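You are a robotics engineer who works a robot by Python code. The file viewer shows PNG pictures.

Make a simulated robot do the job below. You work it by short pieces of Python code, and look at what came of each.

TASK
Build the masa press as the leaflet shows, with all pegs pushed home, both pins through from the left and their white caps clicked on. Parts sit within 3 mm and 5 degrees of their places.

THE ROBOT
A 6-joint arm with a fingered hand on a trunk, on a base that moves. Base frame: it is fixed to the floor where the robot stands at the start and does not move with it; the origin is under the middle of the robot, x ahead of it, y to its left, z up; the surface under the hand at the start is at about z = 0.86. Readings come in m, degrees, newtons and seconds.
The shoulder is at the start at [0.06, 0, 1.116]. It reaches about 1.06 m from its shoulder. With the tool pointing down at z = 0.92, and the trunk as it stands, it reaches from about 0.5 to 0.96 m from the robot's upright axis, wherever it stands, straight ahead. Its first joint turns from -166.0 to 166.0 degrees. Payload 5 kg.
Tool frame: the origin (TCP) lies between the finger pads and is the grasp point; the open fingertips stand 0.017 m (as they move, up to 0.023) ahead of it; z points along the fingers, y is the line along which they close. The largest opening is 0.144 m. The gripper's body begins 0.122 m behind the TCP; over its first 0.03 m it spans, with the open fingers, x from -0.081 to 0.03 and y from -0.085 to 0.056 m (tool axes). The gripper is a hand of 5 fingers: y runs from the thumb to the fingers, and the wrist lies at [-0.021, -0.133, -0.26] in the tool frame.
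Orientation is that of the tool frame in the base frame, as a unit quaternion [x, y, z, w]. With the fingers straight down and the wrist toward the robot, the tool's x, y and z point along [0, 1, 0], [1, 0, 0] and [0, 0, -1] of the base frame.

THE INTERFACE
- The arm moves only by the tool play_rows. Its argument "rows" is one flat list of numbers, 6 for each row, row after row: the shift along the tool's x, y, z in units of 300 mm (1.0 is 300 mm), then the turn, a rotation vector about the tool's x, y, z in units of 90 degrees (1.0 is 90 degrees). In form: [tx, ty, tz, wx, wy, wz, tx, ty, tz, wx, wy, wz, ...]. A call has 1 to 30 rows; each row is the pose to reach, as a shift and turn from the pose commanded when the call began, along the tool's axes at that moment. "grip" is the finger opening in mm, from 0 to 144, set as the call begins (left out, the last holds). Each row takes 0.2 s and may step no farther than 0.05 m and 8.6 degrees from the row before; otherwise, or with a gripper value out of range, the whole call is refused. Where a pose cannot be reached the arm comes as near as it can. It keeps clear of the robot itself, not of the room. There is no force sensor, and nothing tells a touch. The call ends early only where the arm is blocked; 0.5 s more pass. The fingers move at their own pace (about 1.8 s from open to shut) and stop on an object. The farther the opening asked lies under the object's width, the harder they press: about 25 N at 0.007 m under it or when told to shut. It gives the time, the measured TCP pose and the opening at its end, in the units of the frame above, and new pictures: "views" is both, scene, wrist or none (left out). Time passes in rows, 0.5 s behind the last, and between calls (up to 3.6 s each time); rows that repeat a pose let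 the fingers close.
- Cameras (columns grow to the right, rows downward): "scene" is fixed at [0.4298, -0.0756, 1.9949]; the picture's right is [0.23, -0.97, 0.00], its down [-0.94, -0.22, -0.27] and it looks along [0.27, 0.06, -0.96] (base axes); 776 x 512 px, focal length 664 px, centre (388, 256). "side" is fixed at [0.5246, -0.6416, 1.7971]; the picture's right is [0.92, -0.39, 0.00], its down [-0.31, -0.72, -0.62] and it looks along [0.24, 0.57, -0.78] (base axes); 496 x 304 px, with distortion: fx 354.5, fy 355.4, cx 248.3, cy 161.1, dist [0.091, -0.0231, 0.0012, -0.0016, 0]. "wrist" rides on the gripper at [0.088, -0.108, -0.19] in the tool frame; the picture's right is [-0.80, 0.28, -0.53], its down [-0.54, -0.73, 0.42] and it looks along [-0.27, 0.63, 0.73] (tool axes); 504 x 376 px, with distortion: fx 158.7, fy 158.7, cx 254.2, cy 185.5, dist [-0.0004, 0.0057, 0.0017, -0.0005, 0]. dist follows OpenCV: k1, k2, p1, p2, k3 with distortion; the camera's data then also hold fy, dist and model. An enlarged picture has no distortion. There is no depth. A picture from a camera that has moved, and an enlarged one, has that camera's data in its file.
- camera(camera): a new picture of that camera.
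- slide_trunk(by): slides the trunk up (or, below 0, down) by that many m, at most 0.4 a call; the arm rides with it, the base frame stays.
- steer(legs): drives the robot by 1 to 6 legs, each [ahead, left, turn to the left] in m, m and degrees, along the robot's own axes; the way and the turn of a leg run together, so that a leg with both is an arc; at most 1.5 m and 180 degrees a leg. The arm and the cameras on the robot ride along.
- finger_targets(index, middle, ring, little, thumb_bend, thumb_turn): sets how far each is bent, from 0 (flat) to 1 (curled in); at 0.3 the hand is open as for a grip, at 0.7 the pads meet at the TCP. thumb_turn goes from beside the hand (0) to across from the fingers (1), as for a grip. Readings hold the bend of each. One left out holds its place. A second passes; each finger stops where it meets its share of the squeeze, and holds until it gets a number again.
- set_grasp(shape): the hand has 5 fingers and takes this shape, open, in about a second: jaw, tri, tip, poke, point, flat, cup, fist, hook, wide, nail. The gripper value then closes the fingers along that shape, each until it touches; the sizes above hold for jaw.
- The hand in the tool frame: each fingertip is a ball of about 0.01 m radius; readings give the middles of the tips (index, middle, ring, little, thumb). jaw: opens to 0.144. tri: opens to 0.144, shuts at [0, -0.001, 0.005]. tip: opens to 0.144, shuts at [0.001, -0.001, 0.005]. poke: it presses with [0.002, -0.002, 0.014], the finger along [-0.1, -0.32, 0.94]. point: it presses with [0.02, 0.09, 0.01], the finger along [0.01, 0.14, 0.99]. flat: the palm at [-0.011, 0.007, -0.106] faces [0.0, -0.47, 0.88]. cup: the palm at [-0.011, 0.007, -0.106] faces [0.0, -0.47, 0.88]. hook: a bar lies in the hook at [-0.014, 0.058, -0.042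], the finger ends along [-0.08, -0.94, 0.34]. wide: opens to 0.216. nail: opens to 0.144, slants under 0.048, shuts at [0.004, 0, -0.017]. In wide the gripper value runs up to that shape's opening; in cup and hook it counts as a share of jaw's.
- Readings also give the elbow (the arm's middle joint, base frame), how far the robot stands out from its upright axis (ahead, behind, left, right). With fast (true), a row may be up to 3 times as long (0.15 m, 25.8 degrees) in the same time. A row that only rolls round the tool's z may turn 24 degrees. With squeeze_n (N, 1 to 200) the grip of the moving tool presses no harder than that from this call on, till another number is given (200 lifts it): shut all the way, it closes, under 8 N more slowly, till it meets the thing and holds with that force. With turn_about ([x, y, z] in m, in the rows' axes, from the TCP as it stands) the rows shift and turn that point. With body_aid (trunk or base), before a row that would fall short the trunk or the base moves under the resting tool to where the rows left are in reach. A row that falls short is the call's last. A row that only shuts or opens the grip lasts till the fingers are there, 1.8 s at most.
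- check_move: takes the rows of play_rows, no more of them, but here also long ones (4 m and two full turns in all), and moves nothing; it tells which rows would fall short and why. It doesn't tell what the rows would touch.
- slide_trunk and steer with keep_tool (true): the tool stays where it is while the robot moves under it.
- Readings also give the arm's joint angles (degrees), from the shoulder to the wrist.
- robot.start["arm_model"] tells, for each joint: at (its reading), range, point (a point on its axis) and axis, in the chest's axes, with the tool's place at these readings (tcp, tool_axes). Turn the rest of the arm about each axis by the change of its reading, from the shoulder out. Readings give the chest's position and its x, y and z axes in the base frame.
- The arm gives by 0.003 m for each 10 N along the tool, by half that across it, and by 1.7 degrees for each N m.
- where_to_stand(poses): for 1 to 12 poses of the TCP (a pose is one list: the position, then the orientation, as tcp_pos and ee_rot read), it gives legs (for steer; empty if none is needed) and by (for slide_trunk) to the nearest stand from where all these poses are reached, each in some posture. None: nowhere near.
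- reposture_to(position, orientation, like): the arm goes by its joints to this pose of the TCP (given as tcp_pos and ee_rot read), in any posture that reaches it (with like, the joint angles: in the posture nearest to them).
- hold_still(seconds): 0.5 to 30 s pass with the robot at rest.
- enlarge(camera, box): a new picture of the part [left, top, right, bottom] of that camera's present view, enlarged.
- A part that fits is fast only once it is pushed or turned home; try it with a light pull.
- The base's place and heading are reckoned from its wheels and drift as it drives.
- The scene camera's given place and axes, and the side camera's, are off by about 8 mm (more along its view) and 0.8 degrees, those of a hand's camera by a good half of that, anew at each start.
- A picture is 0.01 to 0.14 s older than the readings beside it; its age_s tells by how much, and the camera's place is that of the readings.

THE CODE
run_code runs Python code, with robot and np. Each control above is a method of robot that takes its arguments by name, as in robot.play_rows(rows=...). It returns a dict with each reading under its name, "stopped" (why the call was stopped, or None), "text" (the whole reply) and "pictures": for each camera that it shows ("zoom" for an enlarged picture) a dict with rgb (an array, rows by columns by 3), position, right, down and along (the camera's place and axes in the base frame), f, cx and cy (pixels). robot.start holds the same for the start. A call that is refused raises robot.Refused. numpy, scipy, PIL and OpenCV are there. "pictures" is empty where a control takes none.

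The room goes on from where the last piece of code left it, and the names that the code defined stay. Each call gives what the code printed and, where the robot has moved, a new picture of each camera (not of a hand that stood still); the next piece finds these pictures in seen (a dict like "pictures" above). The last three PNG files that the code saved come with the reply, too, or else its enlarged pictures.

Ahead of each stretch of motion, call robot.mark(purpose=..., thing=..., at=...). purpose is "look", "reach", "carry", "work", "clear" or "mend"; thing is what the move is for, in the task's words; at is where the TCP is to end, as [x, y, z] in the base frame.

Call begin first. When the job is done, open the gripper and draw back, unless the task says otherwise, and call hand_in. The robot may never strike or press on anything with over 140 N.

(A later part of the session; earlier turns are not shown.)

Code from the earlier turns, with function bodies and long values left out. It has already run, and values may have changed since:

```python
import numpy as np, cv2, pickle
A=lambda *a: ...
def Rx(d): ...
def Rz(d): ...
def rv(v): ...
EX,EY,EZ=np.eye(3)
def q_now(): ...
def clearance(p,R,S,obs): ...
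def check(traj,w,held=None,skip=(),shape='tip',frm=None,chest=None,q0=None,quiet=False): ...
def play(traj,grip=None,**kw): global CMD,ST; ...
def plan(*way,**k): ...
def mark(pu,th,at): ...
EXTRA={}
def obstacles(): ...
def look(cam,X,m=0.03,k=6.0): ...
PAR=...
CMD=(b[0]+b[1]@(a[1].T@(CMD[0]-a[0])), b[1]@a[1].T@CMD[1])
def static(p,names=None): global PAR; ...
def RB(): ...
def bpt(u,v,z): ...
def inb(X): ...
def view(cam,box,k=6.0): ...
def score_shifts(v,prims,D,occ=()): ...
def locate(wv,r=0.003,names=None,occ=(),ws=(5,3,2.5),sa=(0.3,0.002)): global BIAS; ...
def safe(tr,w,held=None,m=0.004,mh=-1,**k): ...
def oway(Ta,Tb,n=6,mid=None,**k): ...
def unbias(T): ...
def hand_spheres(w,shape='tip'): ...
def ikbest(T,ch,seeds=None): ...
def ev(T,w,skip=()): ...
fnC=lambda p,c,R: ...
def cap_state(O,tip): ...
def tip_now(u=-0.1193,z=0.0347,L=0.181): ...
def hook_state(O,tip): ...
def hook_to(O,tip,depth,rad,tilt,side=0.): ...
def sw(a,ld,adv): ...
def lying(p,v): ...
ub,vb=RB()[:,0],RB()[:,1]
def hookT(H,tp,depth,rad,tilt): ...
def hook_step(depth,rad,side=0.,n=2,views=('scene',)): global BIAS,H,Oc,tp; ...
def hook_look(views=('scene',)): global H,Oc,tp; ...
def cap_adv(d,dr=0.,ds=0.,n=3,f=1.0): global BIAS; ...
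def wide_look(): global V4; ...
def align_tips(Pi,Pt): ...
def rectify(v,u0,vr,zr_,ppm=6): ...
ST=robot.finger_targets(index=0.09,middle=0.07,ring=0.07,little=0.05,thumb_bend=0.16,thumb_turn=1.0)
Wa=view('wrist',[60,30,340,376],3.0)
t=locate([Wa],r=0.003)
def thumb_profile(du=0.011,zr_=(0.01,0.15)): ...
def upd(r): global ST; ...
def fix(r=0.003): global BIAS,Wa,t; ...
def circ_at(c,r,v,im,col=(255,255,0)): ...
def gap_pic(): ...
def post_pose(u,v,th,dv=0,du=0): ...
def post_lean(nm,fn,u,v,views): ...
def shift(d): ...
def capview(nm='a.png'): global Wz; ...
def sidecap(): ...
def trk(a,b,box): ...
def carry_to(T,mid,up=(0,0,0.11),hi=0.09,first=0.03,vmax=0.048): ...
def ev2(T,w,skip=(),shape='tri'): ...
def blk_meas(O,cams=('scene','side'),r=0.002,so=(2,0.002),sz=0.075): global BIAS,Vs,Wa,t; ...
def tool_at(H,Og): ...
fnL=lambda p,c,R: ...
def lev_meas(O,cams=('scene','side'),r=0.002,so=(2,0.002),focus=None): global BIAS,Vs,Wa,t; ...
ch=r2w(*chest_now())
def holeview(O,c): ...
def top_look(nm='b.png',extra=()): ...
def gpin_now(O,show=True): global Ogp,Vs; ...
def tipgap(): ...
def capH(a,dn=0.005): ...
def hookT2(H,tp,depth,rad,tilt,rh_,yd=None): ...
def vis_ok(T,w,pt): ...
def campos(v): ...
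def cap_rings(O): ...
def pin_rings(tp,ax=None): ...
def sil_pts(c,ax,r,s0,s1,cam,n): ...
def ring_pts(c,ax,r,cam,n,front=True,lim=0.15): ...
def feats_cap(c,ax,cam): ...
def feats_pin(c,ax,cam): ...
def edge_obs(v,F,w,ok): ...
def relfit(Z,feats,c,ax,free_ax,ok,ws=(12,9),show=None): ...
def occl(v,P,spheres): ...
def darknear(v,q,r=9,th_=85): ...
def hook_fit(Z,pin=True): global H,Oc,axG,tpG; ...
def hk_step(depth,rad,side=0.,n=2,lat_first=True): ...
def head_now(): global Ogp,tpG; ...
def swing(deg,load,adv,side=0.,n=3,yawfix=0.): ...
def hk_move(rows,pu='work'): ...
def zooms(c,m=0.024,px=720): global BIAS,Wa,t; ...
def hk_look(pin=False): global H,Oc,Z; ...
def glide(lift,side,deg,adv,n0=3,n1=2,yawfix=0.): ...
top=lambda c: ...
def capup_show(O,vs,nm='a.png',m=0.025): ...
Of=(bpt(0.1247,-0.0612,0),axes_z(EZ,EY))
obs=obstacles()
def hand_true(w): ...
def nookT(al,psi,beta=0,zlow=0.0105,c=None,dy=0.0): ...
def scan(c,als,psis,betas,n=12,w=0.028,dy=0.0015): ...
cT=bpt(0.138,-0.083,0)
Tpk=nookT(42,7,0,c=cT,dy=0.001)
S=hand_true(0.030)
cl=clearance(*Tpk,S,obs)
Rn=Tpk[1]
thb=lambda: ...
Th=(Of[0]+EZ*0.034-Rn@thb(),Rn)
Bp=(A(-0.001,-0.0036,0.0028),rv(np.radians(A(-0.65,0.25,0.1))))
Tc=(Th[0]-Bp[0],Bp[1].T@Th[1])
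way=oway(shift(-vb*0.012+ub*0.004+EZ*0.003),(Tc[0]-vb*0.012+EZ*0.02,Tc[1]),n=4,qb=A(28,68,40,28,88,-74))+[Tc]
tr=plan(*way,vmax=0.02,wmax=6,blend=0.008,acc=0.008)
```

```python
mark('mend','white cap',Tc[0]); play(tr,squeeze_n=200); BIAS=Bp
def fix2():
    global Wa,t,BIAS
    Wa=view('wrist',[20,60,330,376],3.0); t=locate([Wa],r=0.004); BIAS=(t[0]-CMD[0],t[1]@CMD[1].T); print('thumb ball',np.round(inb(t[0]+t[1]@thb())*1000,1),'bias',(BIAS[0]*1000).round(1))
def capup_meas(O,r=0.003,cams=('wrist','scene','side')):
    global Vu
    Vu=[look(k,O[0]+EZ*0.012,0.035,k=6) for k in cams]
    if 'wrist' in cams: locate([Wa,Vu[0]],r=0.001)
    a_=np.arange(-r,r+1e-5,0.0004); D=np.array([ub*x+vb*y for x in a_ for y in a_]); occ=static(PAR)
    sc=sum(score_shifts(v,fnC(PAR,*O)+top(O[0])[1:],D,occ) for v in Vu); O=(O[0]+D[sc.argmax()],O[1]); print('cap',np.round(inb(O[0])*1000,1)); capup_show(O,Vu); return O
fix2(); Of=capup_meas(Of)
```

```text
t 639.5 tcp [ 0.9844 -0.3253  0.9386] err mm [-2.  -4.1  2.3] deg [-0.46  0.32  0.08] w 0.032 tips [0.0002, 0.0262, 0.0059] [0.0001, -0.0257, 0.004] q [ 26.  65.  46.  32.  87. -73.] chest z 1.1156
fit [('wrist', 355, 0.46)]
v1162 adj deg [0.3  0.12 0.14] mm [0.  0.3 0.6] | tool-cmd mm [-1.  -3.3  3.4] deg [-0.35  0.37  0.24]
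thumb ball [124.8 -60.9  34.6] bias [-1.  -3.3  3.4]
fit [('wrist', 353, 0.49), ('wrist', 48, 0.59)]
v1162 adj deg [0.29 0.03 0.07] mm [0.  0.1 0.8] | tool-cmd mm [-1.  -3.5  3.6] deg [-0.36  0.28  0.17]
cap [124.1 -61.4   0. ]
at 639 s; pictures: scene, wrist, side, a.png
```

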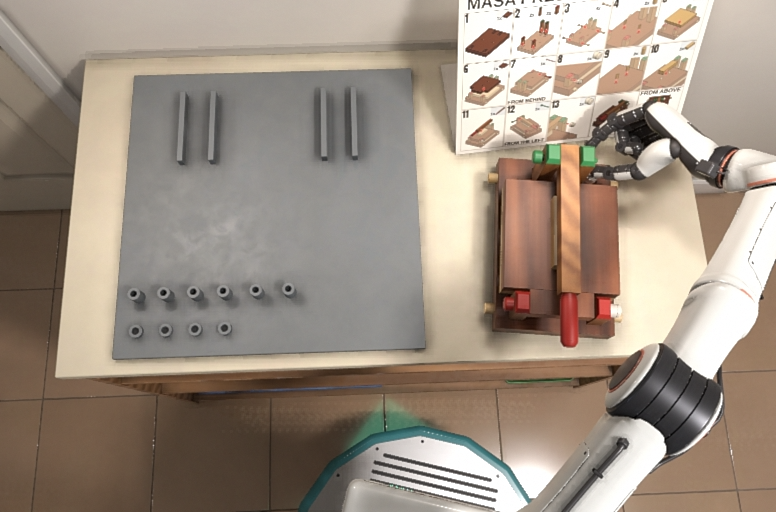

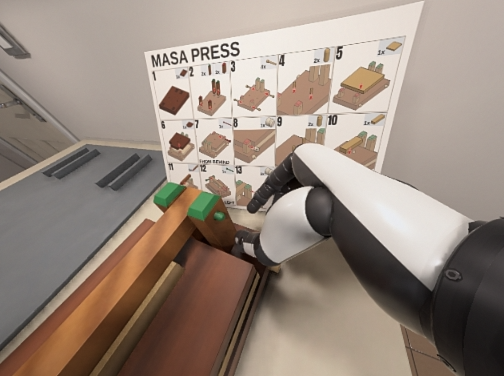

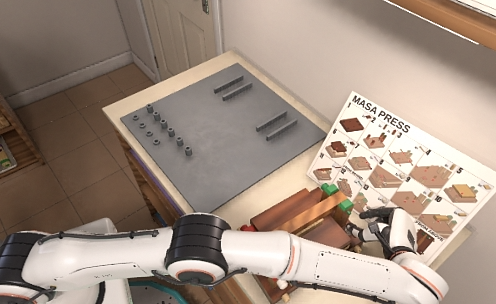

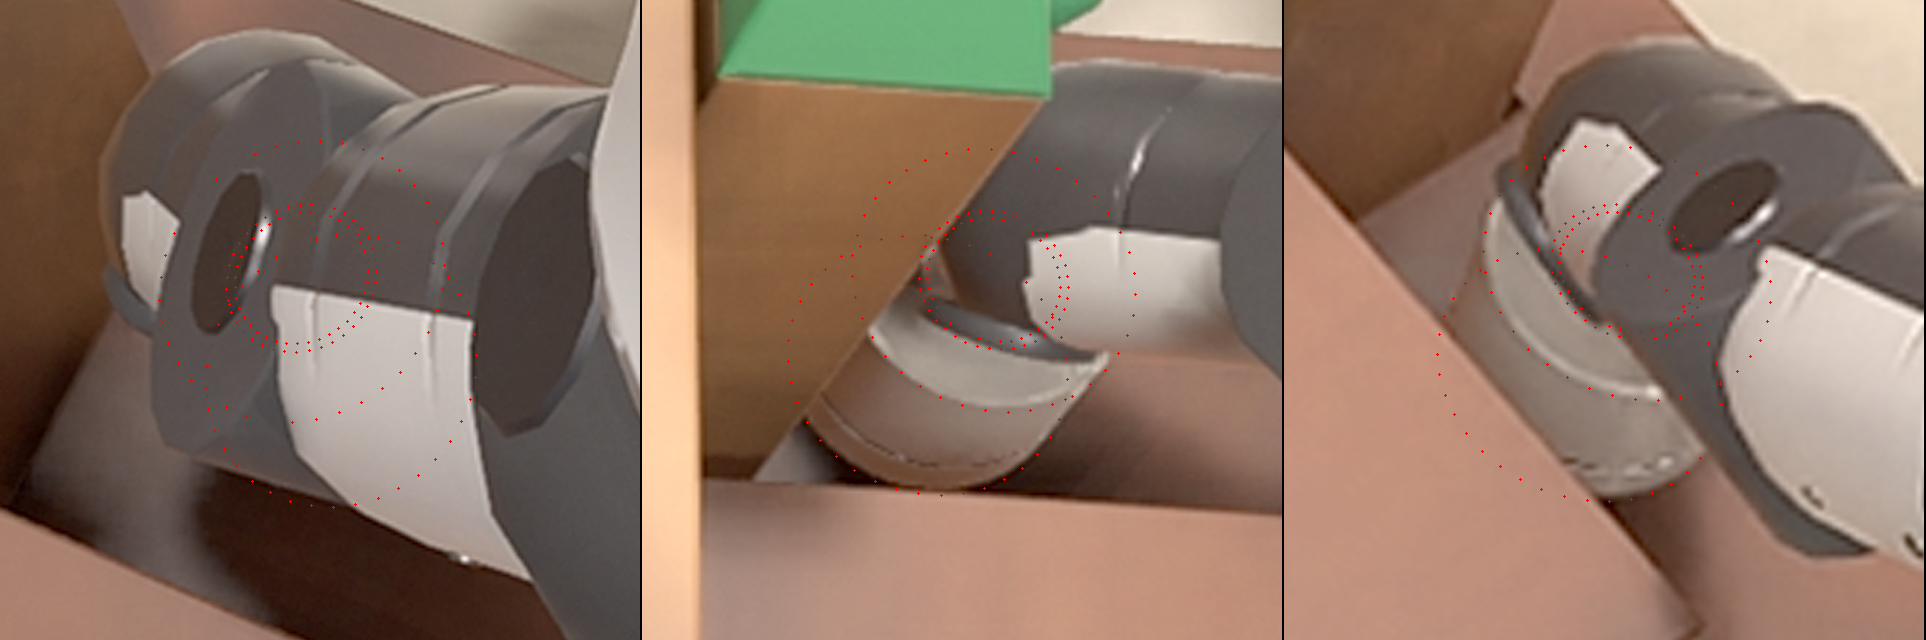

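```python
import inspect
fix2(); Of=capup_meas(Of)
v=robot.camera(camera='scene')['pictures']['scene']; 
import PIL.Image as I_
I_.fromarray(v['rgb']).save('c.png')
print(CMD[0],inb(CMD[0]))
```

```text
fit [('wrist', 355, 0.46)]
v1166 adj deg [0.02 0.09 0.08] mm [ 0.   0.2 -0.2] | tool-cmd mm [-1.  -3.3  3.4] deg [-0.34  0.37  0.25]
thumb ball [124.8 -60.9  34.6] bias [-1.  -3.3  3.4]
fit [('wrist', 355, 0.48), ('wrist', 51, 0.8)]
v1166 adj deg [0.01 0.07 0.09] mm [ 0.1  0.2 -0.1] | tool-cmd mm [-0.9 -3.3  3.5] deg [-0.35  0.35  0.26]
cap [124.3 -61.6   0. ]
[ 0.9863 -0.3212  0.9363] [ 0.1512 -0.0597  0.0366]
at 639 s; pictures: a.png, c.png
```

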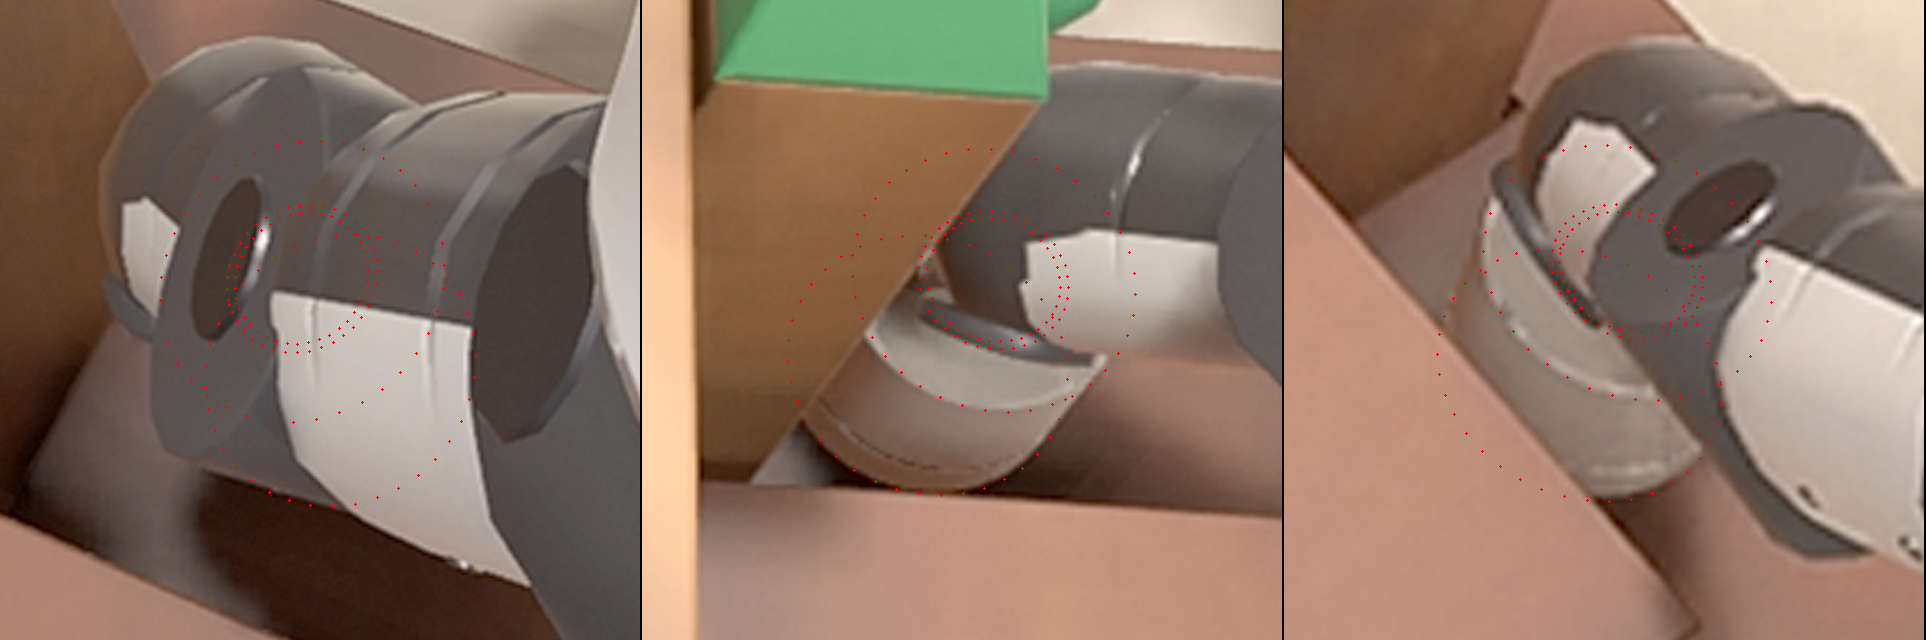

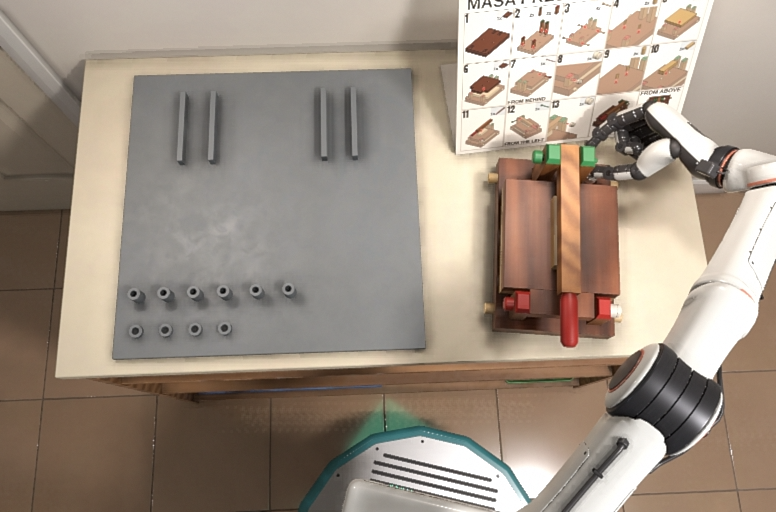

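```python
p0=CMD[0].copy(); d=A(0,0,-0.006)+ub*(-0.0004)+vb*(-0.0006)
mark('mend','white cap',p0+d)
r=play([(p0+d*f,CMD[1]) for f in(0.5,0.85,1)])
fix2(); Of=capup_meas(Of)
```

```text
t 640.6 tcp [ 0.9837 -0.3262  0.9348] err mm [-2.4 -4.4  4.5] deg [-0.49  0.35 -0.01] w 0.032 tips [0.0002, 0.0262, 0.0059] [0.0001, -0.0257, 0.004] q [ 27.  65.  46.  32.  87. -73.] chest z 1.1156
fit [('wrist', 350, 0.43)]
v1170 adj deg [-0.05 -0.02 -0.04] mm [-0.2 -1.4  0.7] | tool-cmd mm [-1.1 -4.7  4.1] deg [-0.4   0.33  0.22]
thumb ball [124.  -62.9  29.4] bias [-1.1 -4.7  4.1]
fit [('wrist', 349, 0.43), ('wrist', 45, 1.62)]
v1170 adj deg [-0.06 -0.07 -0.04] mm [-0.2 -1.3  0.7] | tool-cmd mm [-1.1 -4.6  4.2] deg [-0.41  0.28  0.22]
cap [124.1 -62.2   0. ]
at 641 s; pictures: scene, wrist, side, a.png
```

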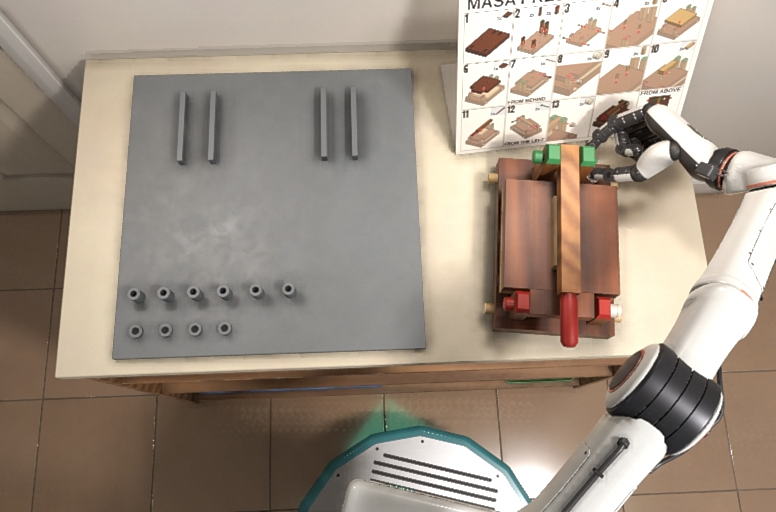

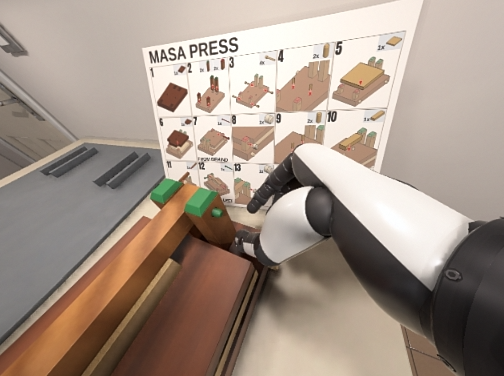

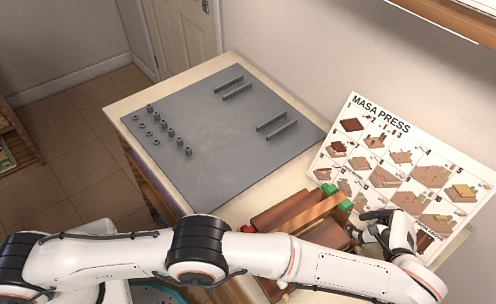

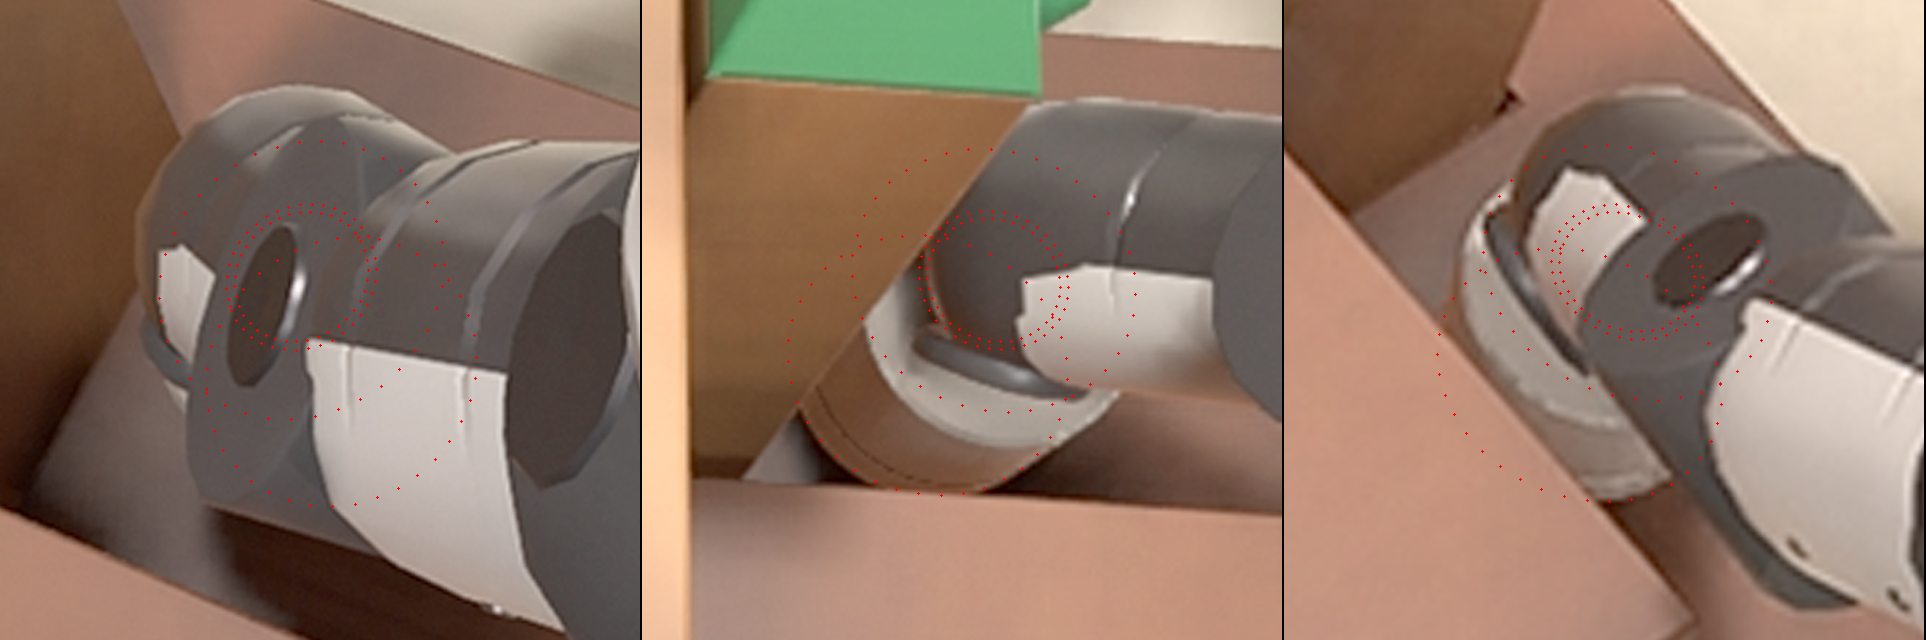

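```python
p0=CMD[0].copy(); d=A(0,0,-0.001)+ub*(0.006)+vb*(-0.002)
mark('mend','white cap',p0+d)
r=play([(p0+d*f,CMD[1]) for f in(0.25,0.5,0.75,1)])
fix2(); Of=capup_meas((Of[0]+ub*0.002-vb*0.001,Of[1]),r=0.004)
```

```text
t 641.9 tcp [ 0.9893 -0.3256  0.9338] err mm [-3.  -2.7  4.5] deg [-0.49  0.35 -0.01] w 0.032 tips [0.0002, 0.0262, 0.0059] [0.0001, -0.0257, 0.004] q [ 26.  67.  43.  31.  88. -72.] chest z 1.1155
fit [('wrist', 347, 0.43)]
v1174 adj deg [-0.02  0.12  0.09] mm [-0.2  0.7 -0.2] | tool-cmd mm [-1.3 -3.9  4. ] deg [-0.43  0.4   0.31]
thumb ball [129.9 -64.1  28.3] bias [-1.3 -3.9  4. ]
fit [('wrist', 348, 0.45), ('wrist', 43, 1.8)]
v1174 adj deg [-0.02  0.11  0.1 ] mm [-0.1  0.7 -0.1] | tool-cmd mm [-1.3 -3.9  4.1] deg [-0.43  0.39  0.32]
cap [125.7 -63.6   0. ]
at 642 s; pictures: scene, wrist, side, a.png
```

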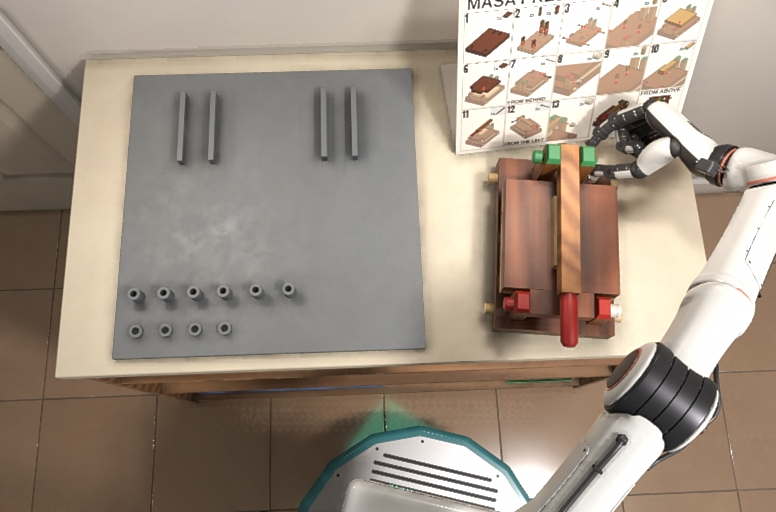

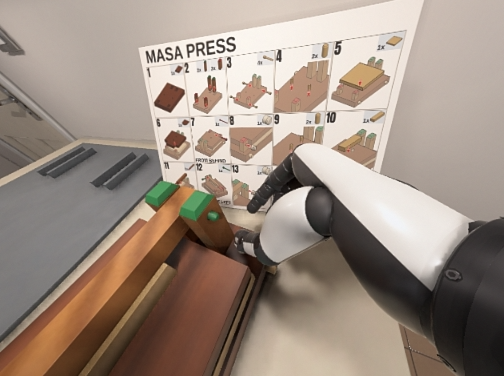

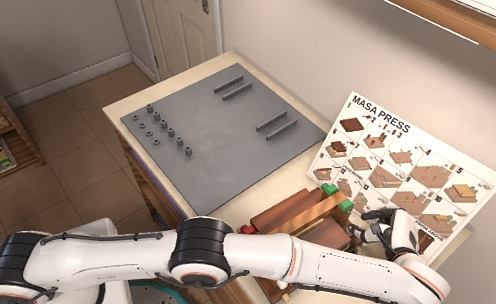

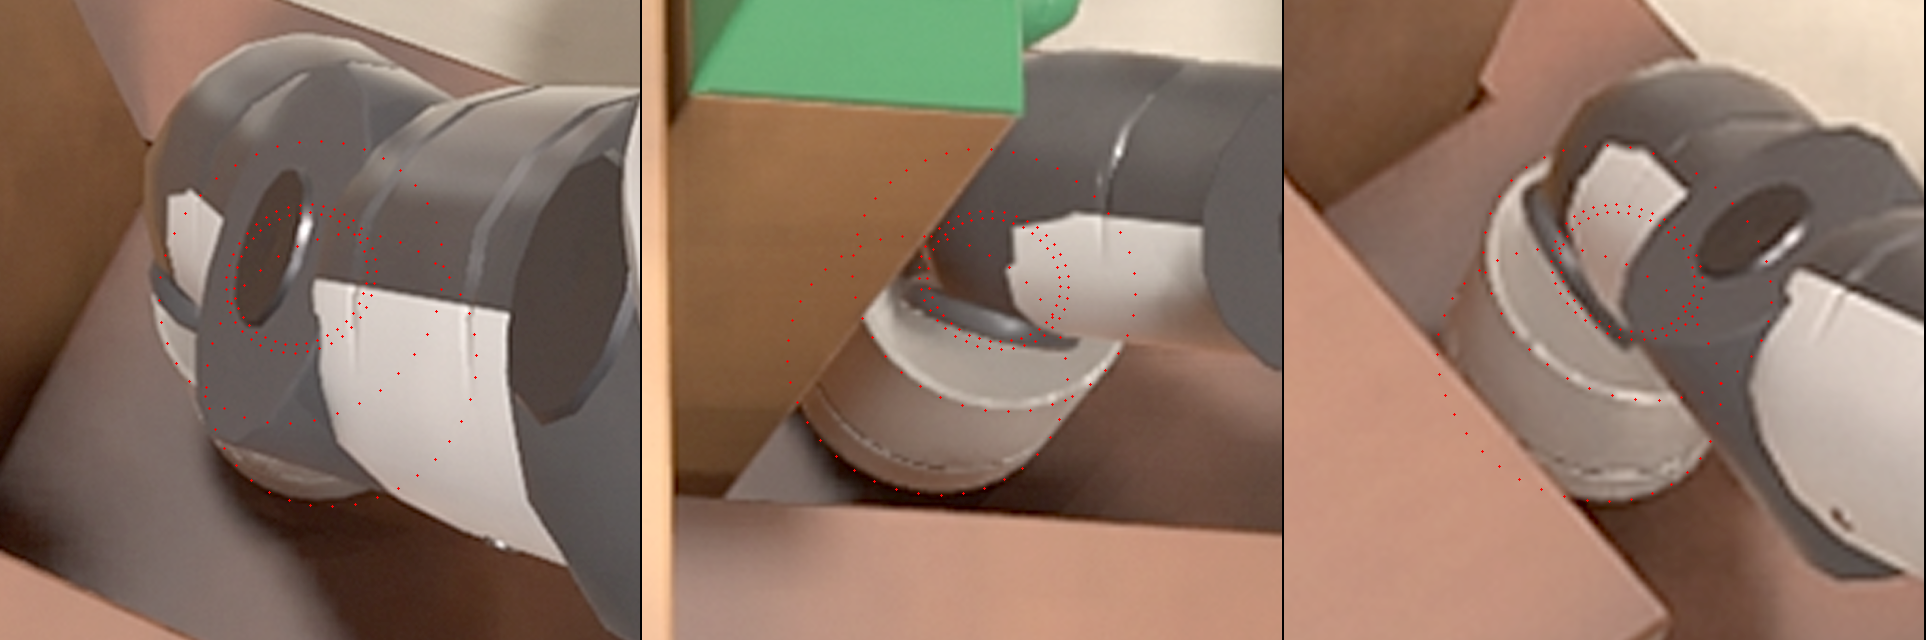

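```python
p0=CMD[0].copy(); d=A(0,0,-0.0003)+ub*(0.006)+vb*(-0.008)
mark('mend','white cap',p0+d)
r=play([(p0+d*f,CMD[1]) for f in(0.2,0.4,0.6,0.8,1)])
fix2(); Of=capup_meas((Of[0]+ub*0.005-vb*0.007,Of[1]),r=0.005)
```

```text
t 643.4 tcp [ 0.997  -0.332   0.9334] err mm [-2.5 -2.2  4.4] deg [-0.57  0.41  0.02] w 0.032 tips [0.0002, 0.0262, 0.0059] [0.0001, -0.0257, 0.004] q [ 27.  70.  37.  30.  90. -71.] chest z 1.1156
fit [('wrist', 358, 0.47)]
v1178 adj deg [ 0.05  0.08 -0.05] mm [-0.7  0.5 -0.3] | tool-cmd mm [-1.9 -3.4  3.8] deg [-0.38  0.47  0.27]
thumb ball [135.4 -71.5  27.8] bias [-1.9 -3.4  3.8]
fit [('wrist', 358, 0.5), ('wrist', 39, 1.07)]
v1178 adj deg [ 0.    0.05 -0.09] mm [-0.7  0.4 -0.2] | tool-cmd mm [-1.9 -3.5  3.9] deg [-0.43  0.44  0.23]
cap [130.9 -70.8   0. ]
at 643 s; pictures: scene, wrist, side, a.png
```

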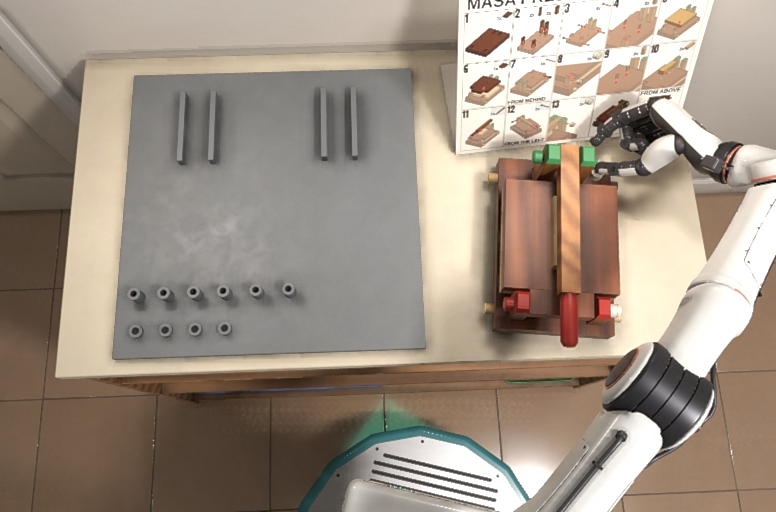

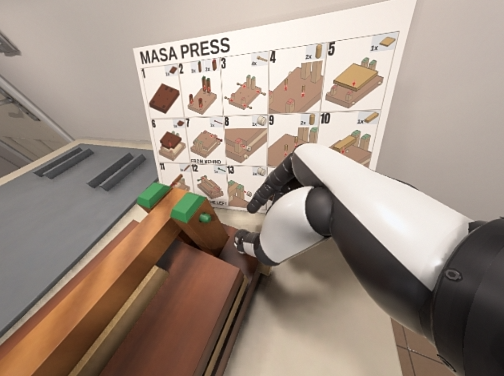

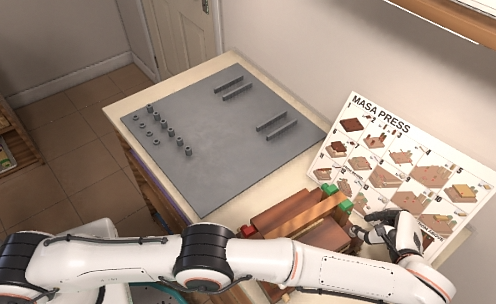

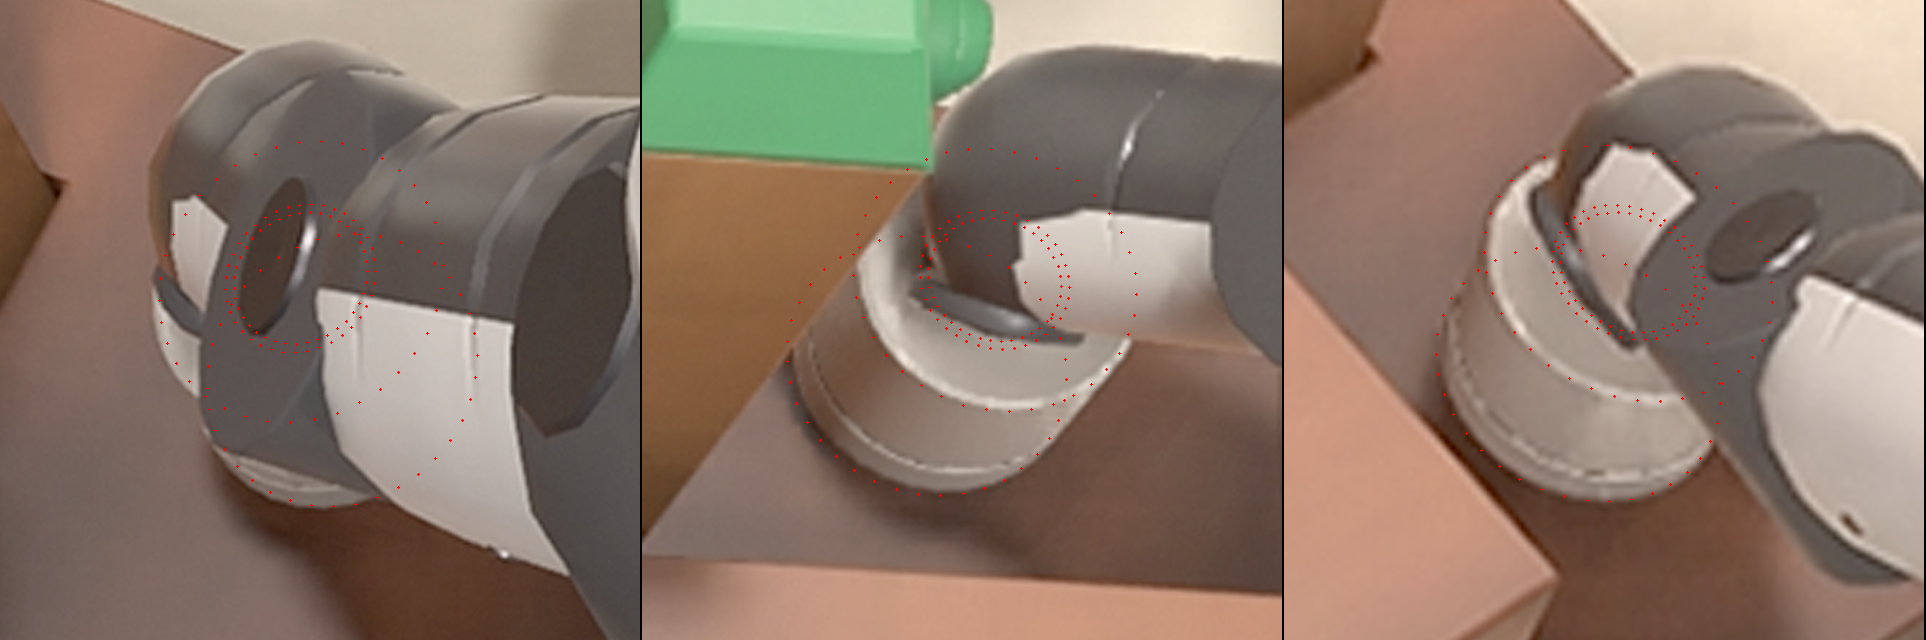

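```python
print({k:v for k,v in PAR.items()} if isinstance(PAR,dict) else PAR)
p0=CMD[0].copy(); d=ub*(0.0068)+vb*(-0.0118)
way=[(p0+d*f,CMD[1]) for f in(0.15,0.33,0.5,0.67,0.85,1)]
r=check(way,0.032)
mark('mend','white cap',p0+d)
r=play(way)
fix2(); Of=capup_meas((Of[0]+d*0.95,Of[1]),r=0.003)
```

```text
{'tz': np.float64(0.8599768583605312), 'mz': np.float64(0.8701641093060226), 'b_top': np.float64(0.8997476820939552), 'lp_z0': np.float64(0.8835284504929304), 'lp_z1': np.float64(0.9136769413486989), 'dp_z0': np.float64(0.8834768851446761), 'dp_z1': np.float64(0.9176194115072803), 'tg_z0': np.float64(0.8834671408685291), 'tg_z1': np.float64(0.9089943125382608), 'k_z1': np.float64(0.8935502786029617), 'l_z1': np.float64(0.8975025589978387), 'b_x': np.float64(0.8275559375486854), 'b_y': np.float64(-0.28641888146131783), 'b_yaw': np.float64(9.199422307066007), 'b_L': np.float64(0.31000188689378155), 'b_W': np.float64(0.2000036574024202), 'lp_x': np.float64(0.8850861666706491), 'lp_y': np.float64(0.40112088695807296), 'lp_yaw': 23.93, 'lp_L': np.float64(0.1899950041838228), 'lp_W': np.float64(0.18999811752833723), 'dp_x': np.float64(0.9726807377380704), 'dp_y': np.float64(0.13747575767316006), 'dp_yaw': np.float64(15.03), 'dp_L': np.float64(0.18999886409248926), 'dp_W': np.float64(0.19000549008167117), 'k_x': np.float64(0.7687322218115457), 'k_y': np.float64(0.3584309899525072), 'k_yaw': 20.25, 'k_L': np.float64(0.0396501679135315), 'k_W': np.float64(0.11999080970050129), 'l_x': np.float64(0.7004722965049628), 'l_y': np.float64(0.20250961372399592), 'l_yaw': np.float64(16.82611869814105), 'l_L': np.float64(0.029510893699064424), 'l_W': np.float64(0.24999562278163834), 'm_x': np.float64(0.792495267265607), 'm_y': np.float64(0.21875732550160606), 'm_yaw': np.float64(15.050051462966103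), 'm_L': np.float64(0.5355068512989514), 'm_W': np.float64(0.5298133696637856), 'g_u': np.float64(0.12001043861962822), 'g_v': np.float64(0.028004562044185208), 'r_u': np.float64(-0.12002665742346343), 'r_v': np.float64(0.06501452114912586), 'm_a': np.float64(0.037341798815651465), 'm_b': np.float64(0.02530819431579916), 'd_u': np.float64(-0.00012639259638063484), 'd_v': np.float64(0.05001129978127139), 'd_r': np.float64(0.006485104306800775), 'dp_h1': np.float64(0.035001599140227595), 'dp_h2': np.float64(-0.03500778170766137), 'tg_L': np.float64(0.04113190610176978), 'tg_W': np.float64(0.10390631767552186), 'po_a': np.float64(0.03549547568420077), 'po_b': np.float64(0.023701604446547918), 'po_c': np.float64(0.008132627013138062), 'po_ta': np.float64(0.023517819748774878), 'po_tb': np.float64(0.017811945940473844), 'po_h0': np.float64(0.014462621156208865), 'po_r': np.float64(0.0057996042463650125), 'G_H': np.float64(0.13182163412760092), 'R_H': np.float64(0.07999733930527766), 'G_h1': np.float64(0.11634526774835659), 'R_h1': np.float64(0.06538634484786553), 'G1_x': np.float64(0.7463492234811399), 'G1_y': np.float64(0.2328256132164669), 'G1_yaw': np.float64(100.9537132728463), 'G2_x': np.float64(0.6451773181608094), 'G2_y': np.float64(-0.06216681649352882), 'G2_yaw': np.float64(73.56256985247863), 'R1_x': np.float64(0.8127536871806254), 'R1_y': np.float64(0.006898248589695061), 'R1_yaw': np.float64(-0.6141282210956337), 'R2_x': np.float64(0.5766815755939028), 'R2_y': np.float64(0.10009850196738247), 'R2_yaw': np.float64(94.95489885845626), 'pg_hl': 0.016, 'pg_hr': np.float64(0.00897155182249859), 'pg_r': np.float64(0.004992796336992985), 'pg_L': 0.091, 'rp_hl': 0.014, 'rp_hr': np.float64(0.010833607272750267), 'rp_r': np.float64(0.00496687684864629), 'rp_L': 0.181, 'gp_hl':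 0.014, 'gp_hr': np.float64(0.01105370079707542), 'gp_r': np.float64(0.004883833052596869), 'gp_L': 0.106, 'dw_r': 0.0059, 'dw_L': 0.026, 'cp_r': np.float64(0.010995173068556022), 'cp_L': 0.02, 'ho_r': np.float64(0.010694901426730689), 'ho_h': np.float64(0.029264079295474168), 'hd_r': np.float64(0.011081347512210717), 'hd_h': np.float64(0.008806254659081175), 'ho_ri': 0.0065, 'p1_x': np.float64(0.5766843978673696), 'p1_y': np.float64(0.39434167733370196), 'p2_x': np.float64(0.5896647806421135), 'p2_y': np.float64(0.3458957959278899), 'p3_x': np.float64(0.602713229799778), 'p3_y': np.float64(0.29746679304767315), 'p4_x': np.float64(0.6157436490489077), 'p4_y': np.float64(0.2490633857222163), 'rpin_x': np.float64(0.6301332590632326), 'rpin_y': np.float64(0.1958713677144275), 'gpin_x': np.float64(0.6443958744871529), 'gpin_y': np.float64(0.14263405139710794), 'd1_x': np.float64(0.5185417724391866), 'd1_y': np.float64(0.37859241709503905), 'd2_x': np.float64(0.5314986287634849), 'd2_y': np.float64(0.3301322382729598), 'd3_x': np.float64(0.5445031274732052), 'd3_y': np.float64(0.28174564998253915), 'd4_x': np.float64(0.5575480489355956), 'd4_y': np.float64(0.2333420509282585), 'cap1_x': np.float64(0.6894057916793799), 'cap1_y': np.float64(0.44586246501913934), 'cap2_x': np.float64(0.6289534745174118), 'cap2_y': np.float64(0.4320971596304742), 'pg_z': np.float64(0.9615401340769655), 'rp_z': np.float64(1.0509280642189307), 'gp_z': np.float64(0.9762868446459061), 'dw_z': np.float64(0.895348542422119), 'cp_z': 0.89, 'b_H': np.float64(0.03817802769216432), 'sh_d': np.float64(0.015292727172848812), 'sh_r': np.float64(0.0057775606210589085), 'lp_H': np.float64(0.021370698861614836), 'dp_H': 0.0258, 'k_H': np.float64(0.02331662037904147), 'l_H': np.float64(0.027549811515449513), 'th_u':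 np.float64(-0.12081964607013207), 'th_d': np.float64(0.012789532200734921), 'th_r': np.float64(0.005633491121206299), 'lh_r': np.float64(0.013446281613425868), 'lh_L': 0.08, 'lo_u': np.float64(0.10574398963586663), 'lo_d': np.float64(0.013867477841445791), 'lo_r': np.float64(0.00563486841976017), 'w0rx': np.float64(-0.00042956044376261357), 'w0ry': np.float64(-0.0005000134268843757), 'w0rz': np.float64(0.0007006121881316809), 'w0tx': np.float64(6.833638881737048e-05), 'w0ty': np.float64(-0.00011885674918844911), 'w0tz': np.float64(0.0006467104158858563), 'w1rx': np.float64(0.0013844714856954016), 'w1ry': np.float64(0.00044100331306600073), 'w1rz': np.float64(0.00046547789334094267), 'w1tx': np.float64(-1.7202994739818784e-05), 'w1ty': np.float64(-8.985455001453128e-07), 'w1tz': np.float64(-0.0005226494271263995), 'pg_ch': 0.001, 'dw_ch': 0.0019}
rows 6 | hand [('base', 16, 0), ('dpB', 20, 0), ('postGR', 21, 0), ('pegRf', 30, 0)] | held [] | ik bad [] | q end [ 27.  76.  27.  28.  93. -69.] max dq [0. 1. 2. 1. 1. 0.] min|q5| 89.0
t 644.9 tcp [ 1.0037 -0.3443  0.9343] err mm [-4.4 -3.9  5.3] deg [-0.49  0.53 -0.02] w 0.0294 tips [0.0002, 0.0262, 0.0059] [-0.0001, -0.0273, 0.0041] q [ 27.  76.  26.  27.  94. -68.] chest z 1.1155
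fit [('wrist', 367, 0.47)]
v1182 adj deg [-0.03  0.1  -0.02] mm [ 0.  -0.8  0.2] | tool-cmd mm [-1.9 -4.3  4.1] deg [-0.45  0.54  0.21]
thumb ball [140.5 -84.5  27.9] bias [-1.9 -4.3  4.1]
fit [('wrist', 368, 0.48), ('wrist', 46, 0.72)]
v1182 adj deg [-0.01  0.16 -0.01] mm [-0.  -0.7  0. ] | tool-cmd mm [-2.  -4.2  3.9] deg [-0.43  0.59  0.22]
cap [136.8 -83.4   0. ]
at 645 s; pictures: scene, wrist, side, a.png
```

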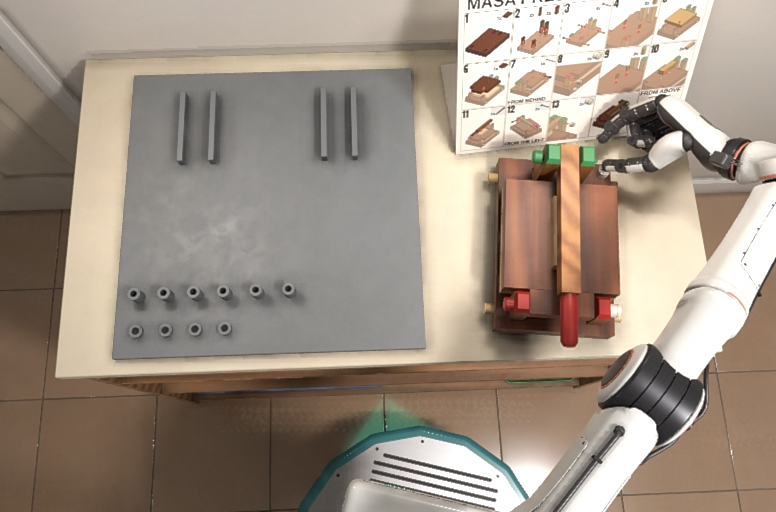

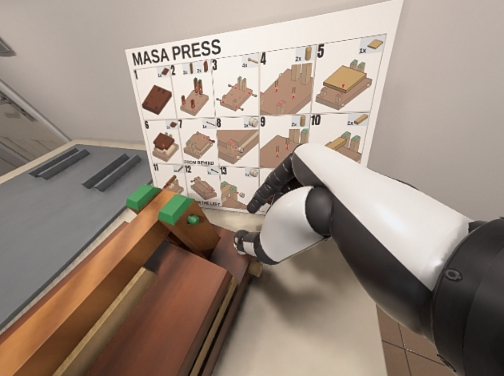

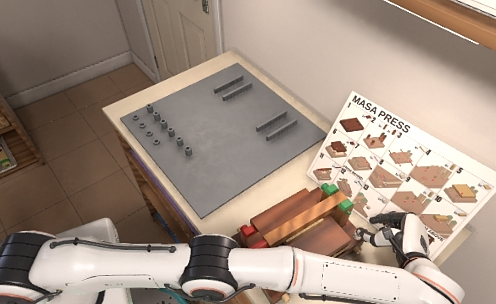

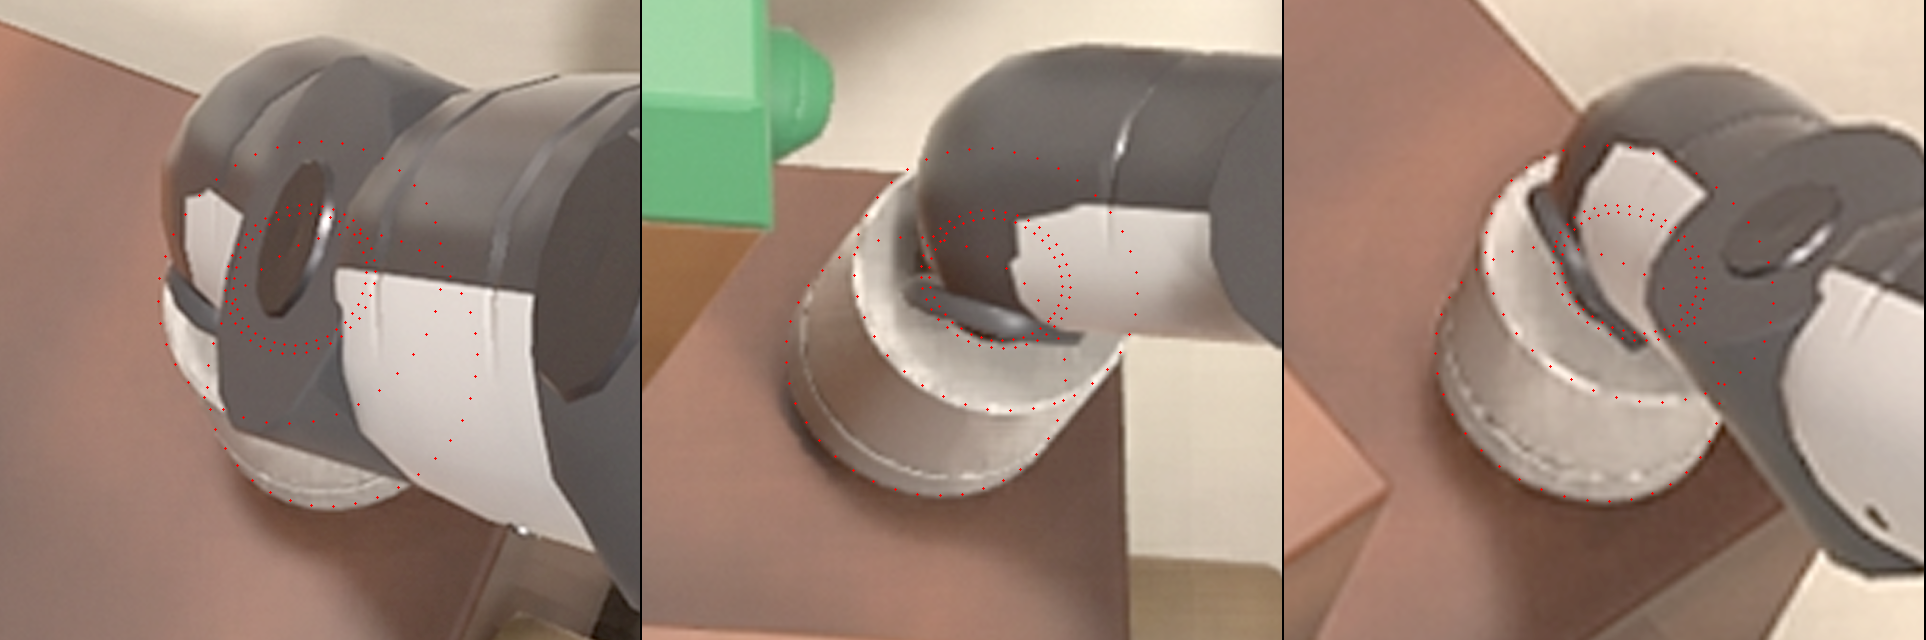

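```python
BIAS=(A(-0.0013,-0.0037,0.0036),BIAS[1])
Tp=unbias(nookT(42,7,0,c=Of[0],dy=0.001)); p0=CMD[0].copy(); print(inb(Tp[0])*1000,inb(p0)*1000)
up=p0+EZ*0.006; ab=A(Tp[0][0],Tp[0][1],up[2])
way=[(p0+EZ*0.003,CMD[1]),(up,CMD[1]),(up+(ab-up)*0.25+EZ*0.001,CMD[1]),(up+(ab-up)*0.6+EZ*0.001,Tp[1]),(up+(ab-up)*0.9,Tp[1]),(ab-EZ*0.003,Tp[1])]
r=check(way,0.031)
obs=obstacles()
for T in way+[Tp]:
    Tt=(T[0]+BIAS[0],BIAS[1]@T[1]); c=clearance(Tt[0],Tt[1],hand_true(0.030),obs); print({k:round(v*1e3,1) for k,v in c.items() if v<0.02})
mark('mend','white cap',way[-1][0]); r=play(way)
upd(ST); fix(); Of=capup_meas(Of)
```

```text
[140.979  -85.069   12.8452] [169.5889 -82.1387  29.258 ]
rows 6 | hand [('dpB', 5, 5), ('lpB', 13, 5), ('base', 17, 0), ('pegRf', 29, 5)] | held [] | ik bad [] | q end [ 28.  67.  44.  31.  89. -75.] max dq [1. 4. 7. 1. 2. 2.] min|q5| 89.0
{}
{}
{}
{'dpB': 16.0}
{'lpB': 17.6, 'dpB': 8.1}
{'lpB': 13.6, 'dpB': 5.5}
{'base': 2.5, 'pegRf': 13.3, 'lpB': 5.9, 'dpB': 5.5}
t 646.5 tcp [ 0.9786 -0.3509  0.9358] err mm [-1.7 -3.1  3.8] deg [-0.49  0.4   0.1 ] w 0.0297 tips [0.0002, 0.0262, 0.0059] [0.0, -0.0262, 0.0035] q [ 28.  67.  43.  30.  89. -74.] chest z 1.1156
bend [0.61, 0.93, 0.95, 0.96, 0.62, 1.0] w 0.0297 stopped None
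tips tool [[0.2, 26.2, 5.9], [-11.6, -5.8, -67.9], [-34.6, -10.3, -78.1], [-51.4, -11.7, -88.1], [0.0, -26.2, 3.5]]
tips board [[164.6, -81.3, 31.6], [139.9, -142.9, 78.6], [138.4, -167.2, 70.7], [139.3, -186.4, 66.9], [112.8, -89.4, 33.3]] sep 52.5
fit [('wrist', 305, 0.39)]
v1186 adj deg [-0.09 -0.12 -0.04] mm [0.4 0.  0.1] | tool-cmd mm [-0.9 -3.7  3.7] deg [-0.52  0.47  0.18]
tips board [[165.0, -81.3, 31.8], [140.2, -142.8, 78.8], [138.7, -167.1, 71.0], [139.6, -186.3, 67.2], [113.2, -89.4, 33.3]] bias [-0.9 -3.7  3.7]
fit [('wrist', 304, 0.42), ('wrist', 31, 0.79)]
v1186 adj deg [-0.09 -0.12 -0.07] mm [0.3 0.1 0.1] | tool-cmd mm [-1.  -3.6  3.7] deg [-0.52  0.47  0.15]
cap [137.8 -84.8   0. ]
at 647 s; pictures: scene, wrist, side, a.png
```

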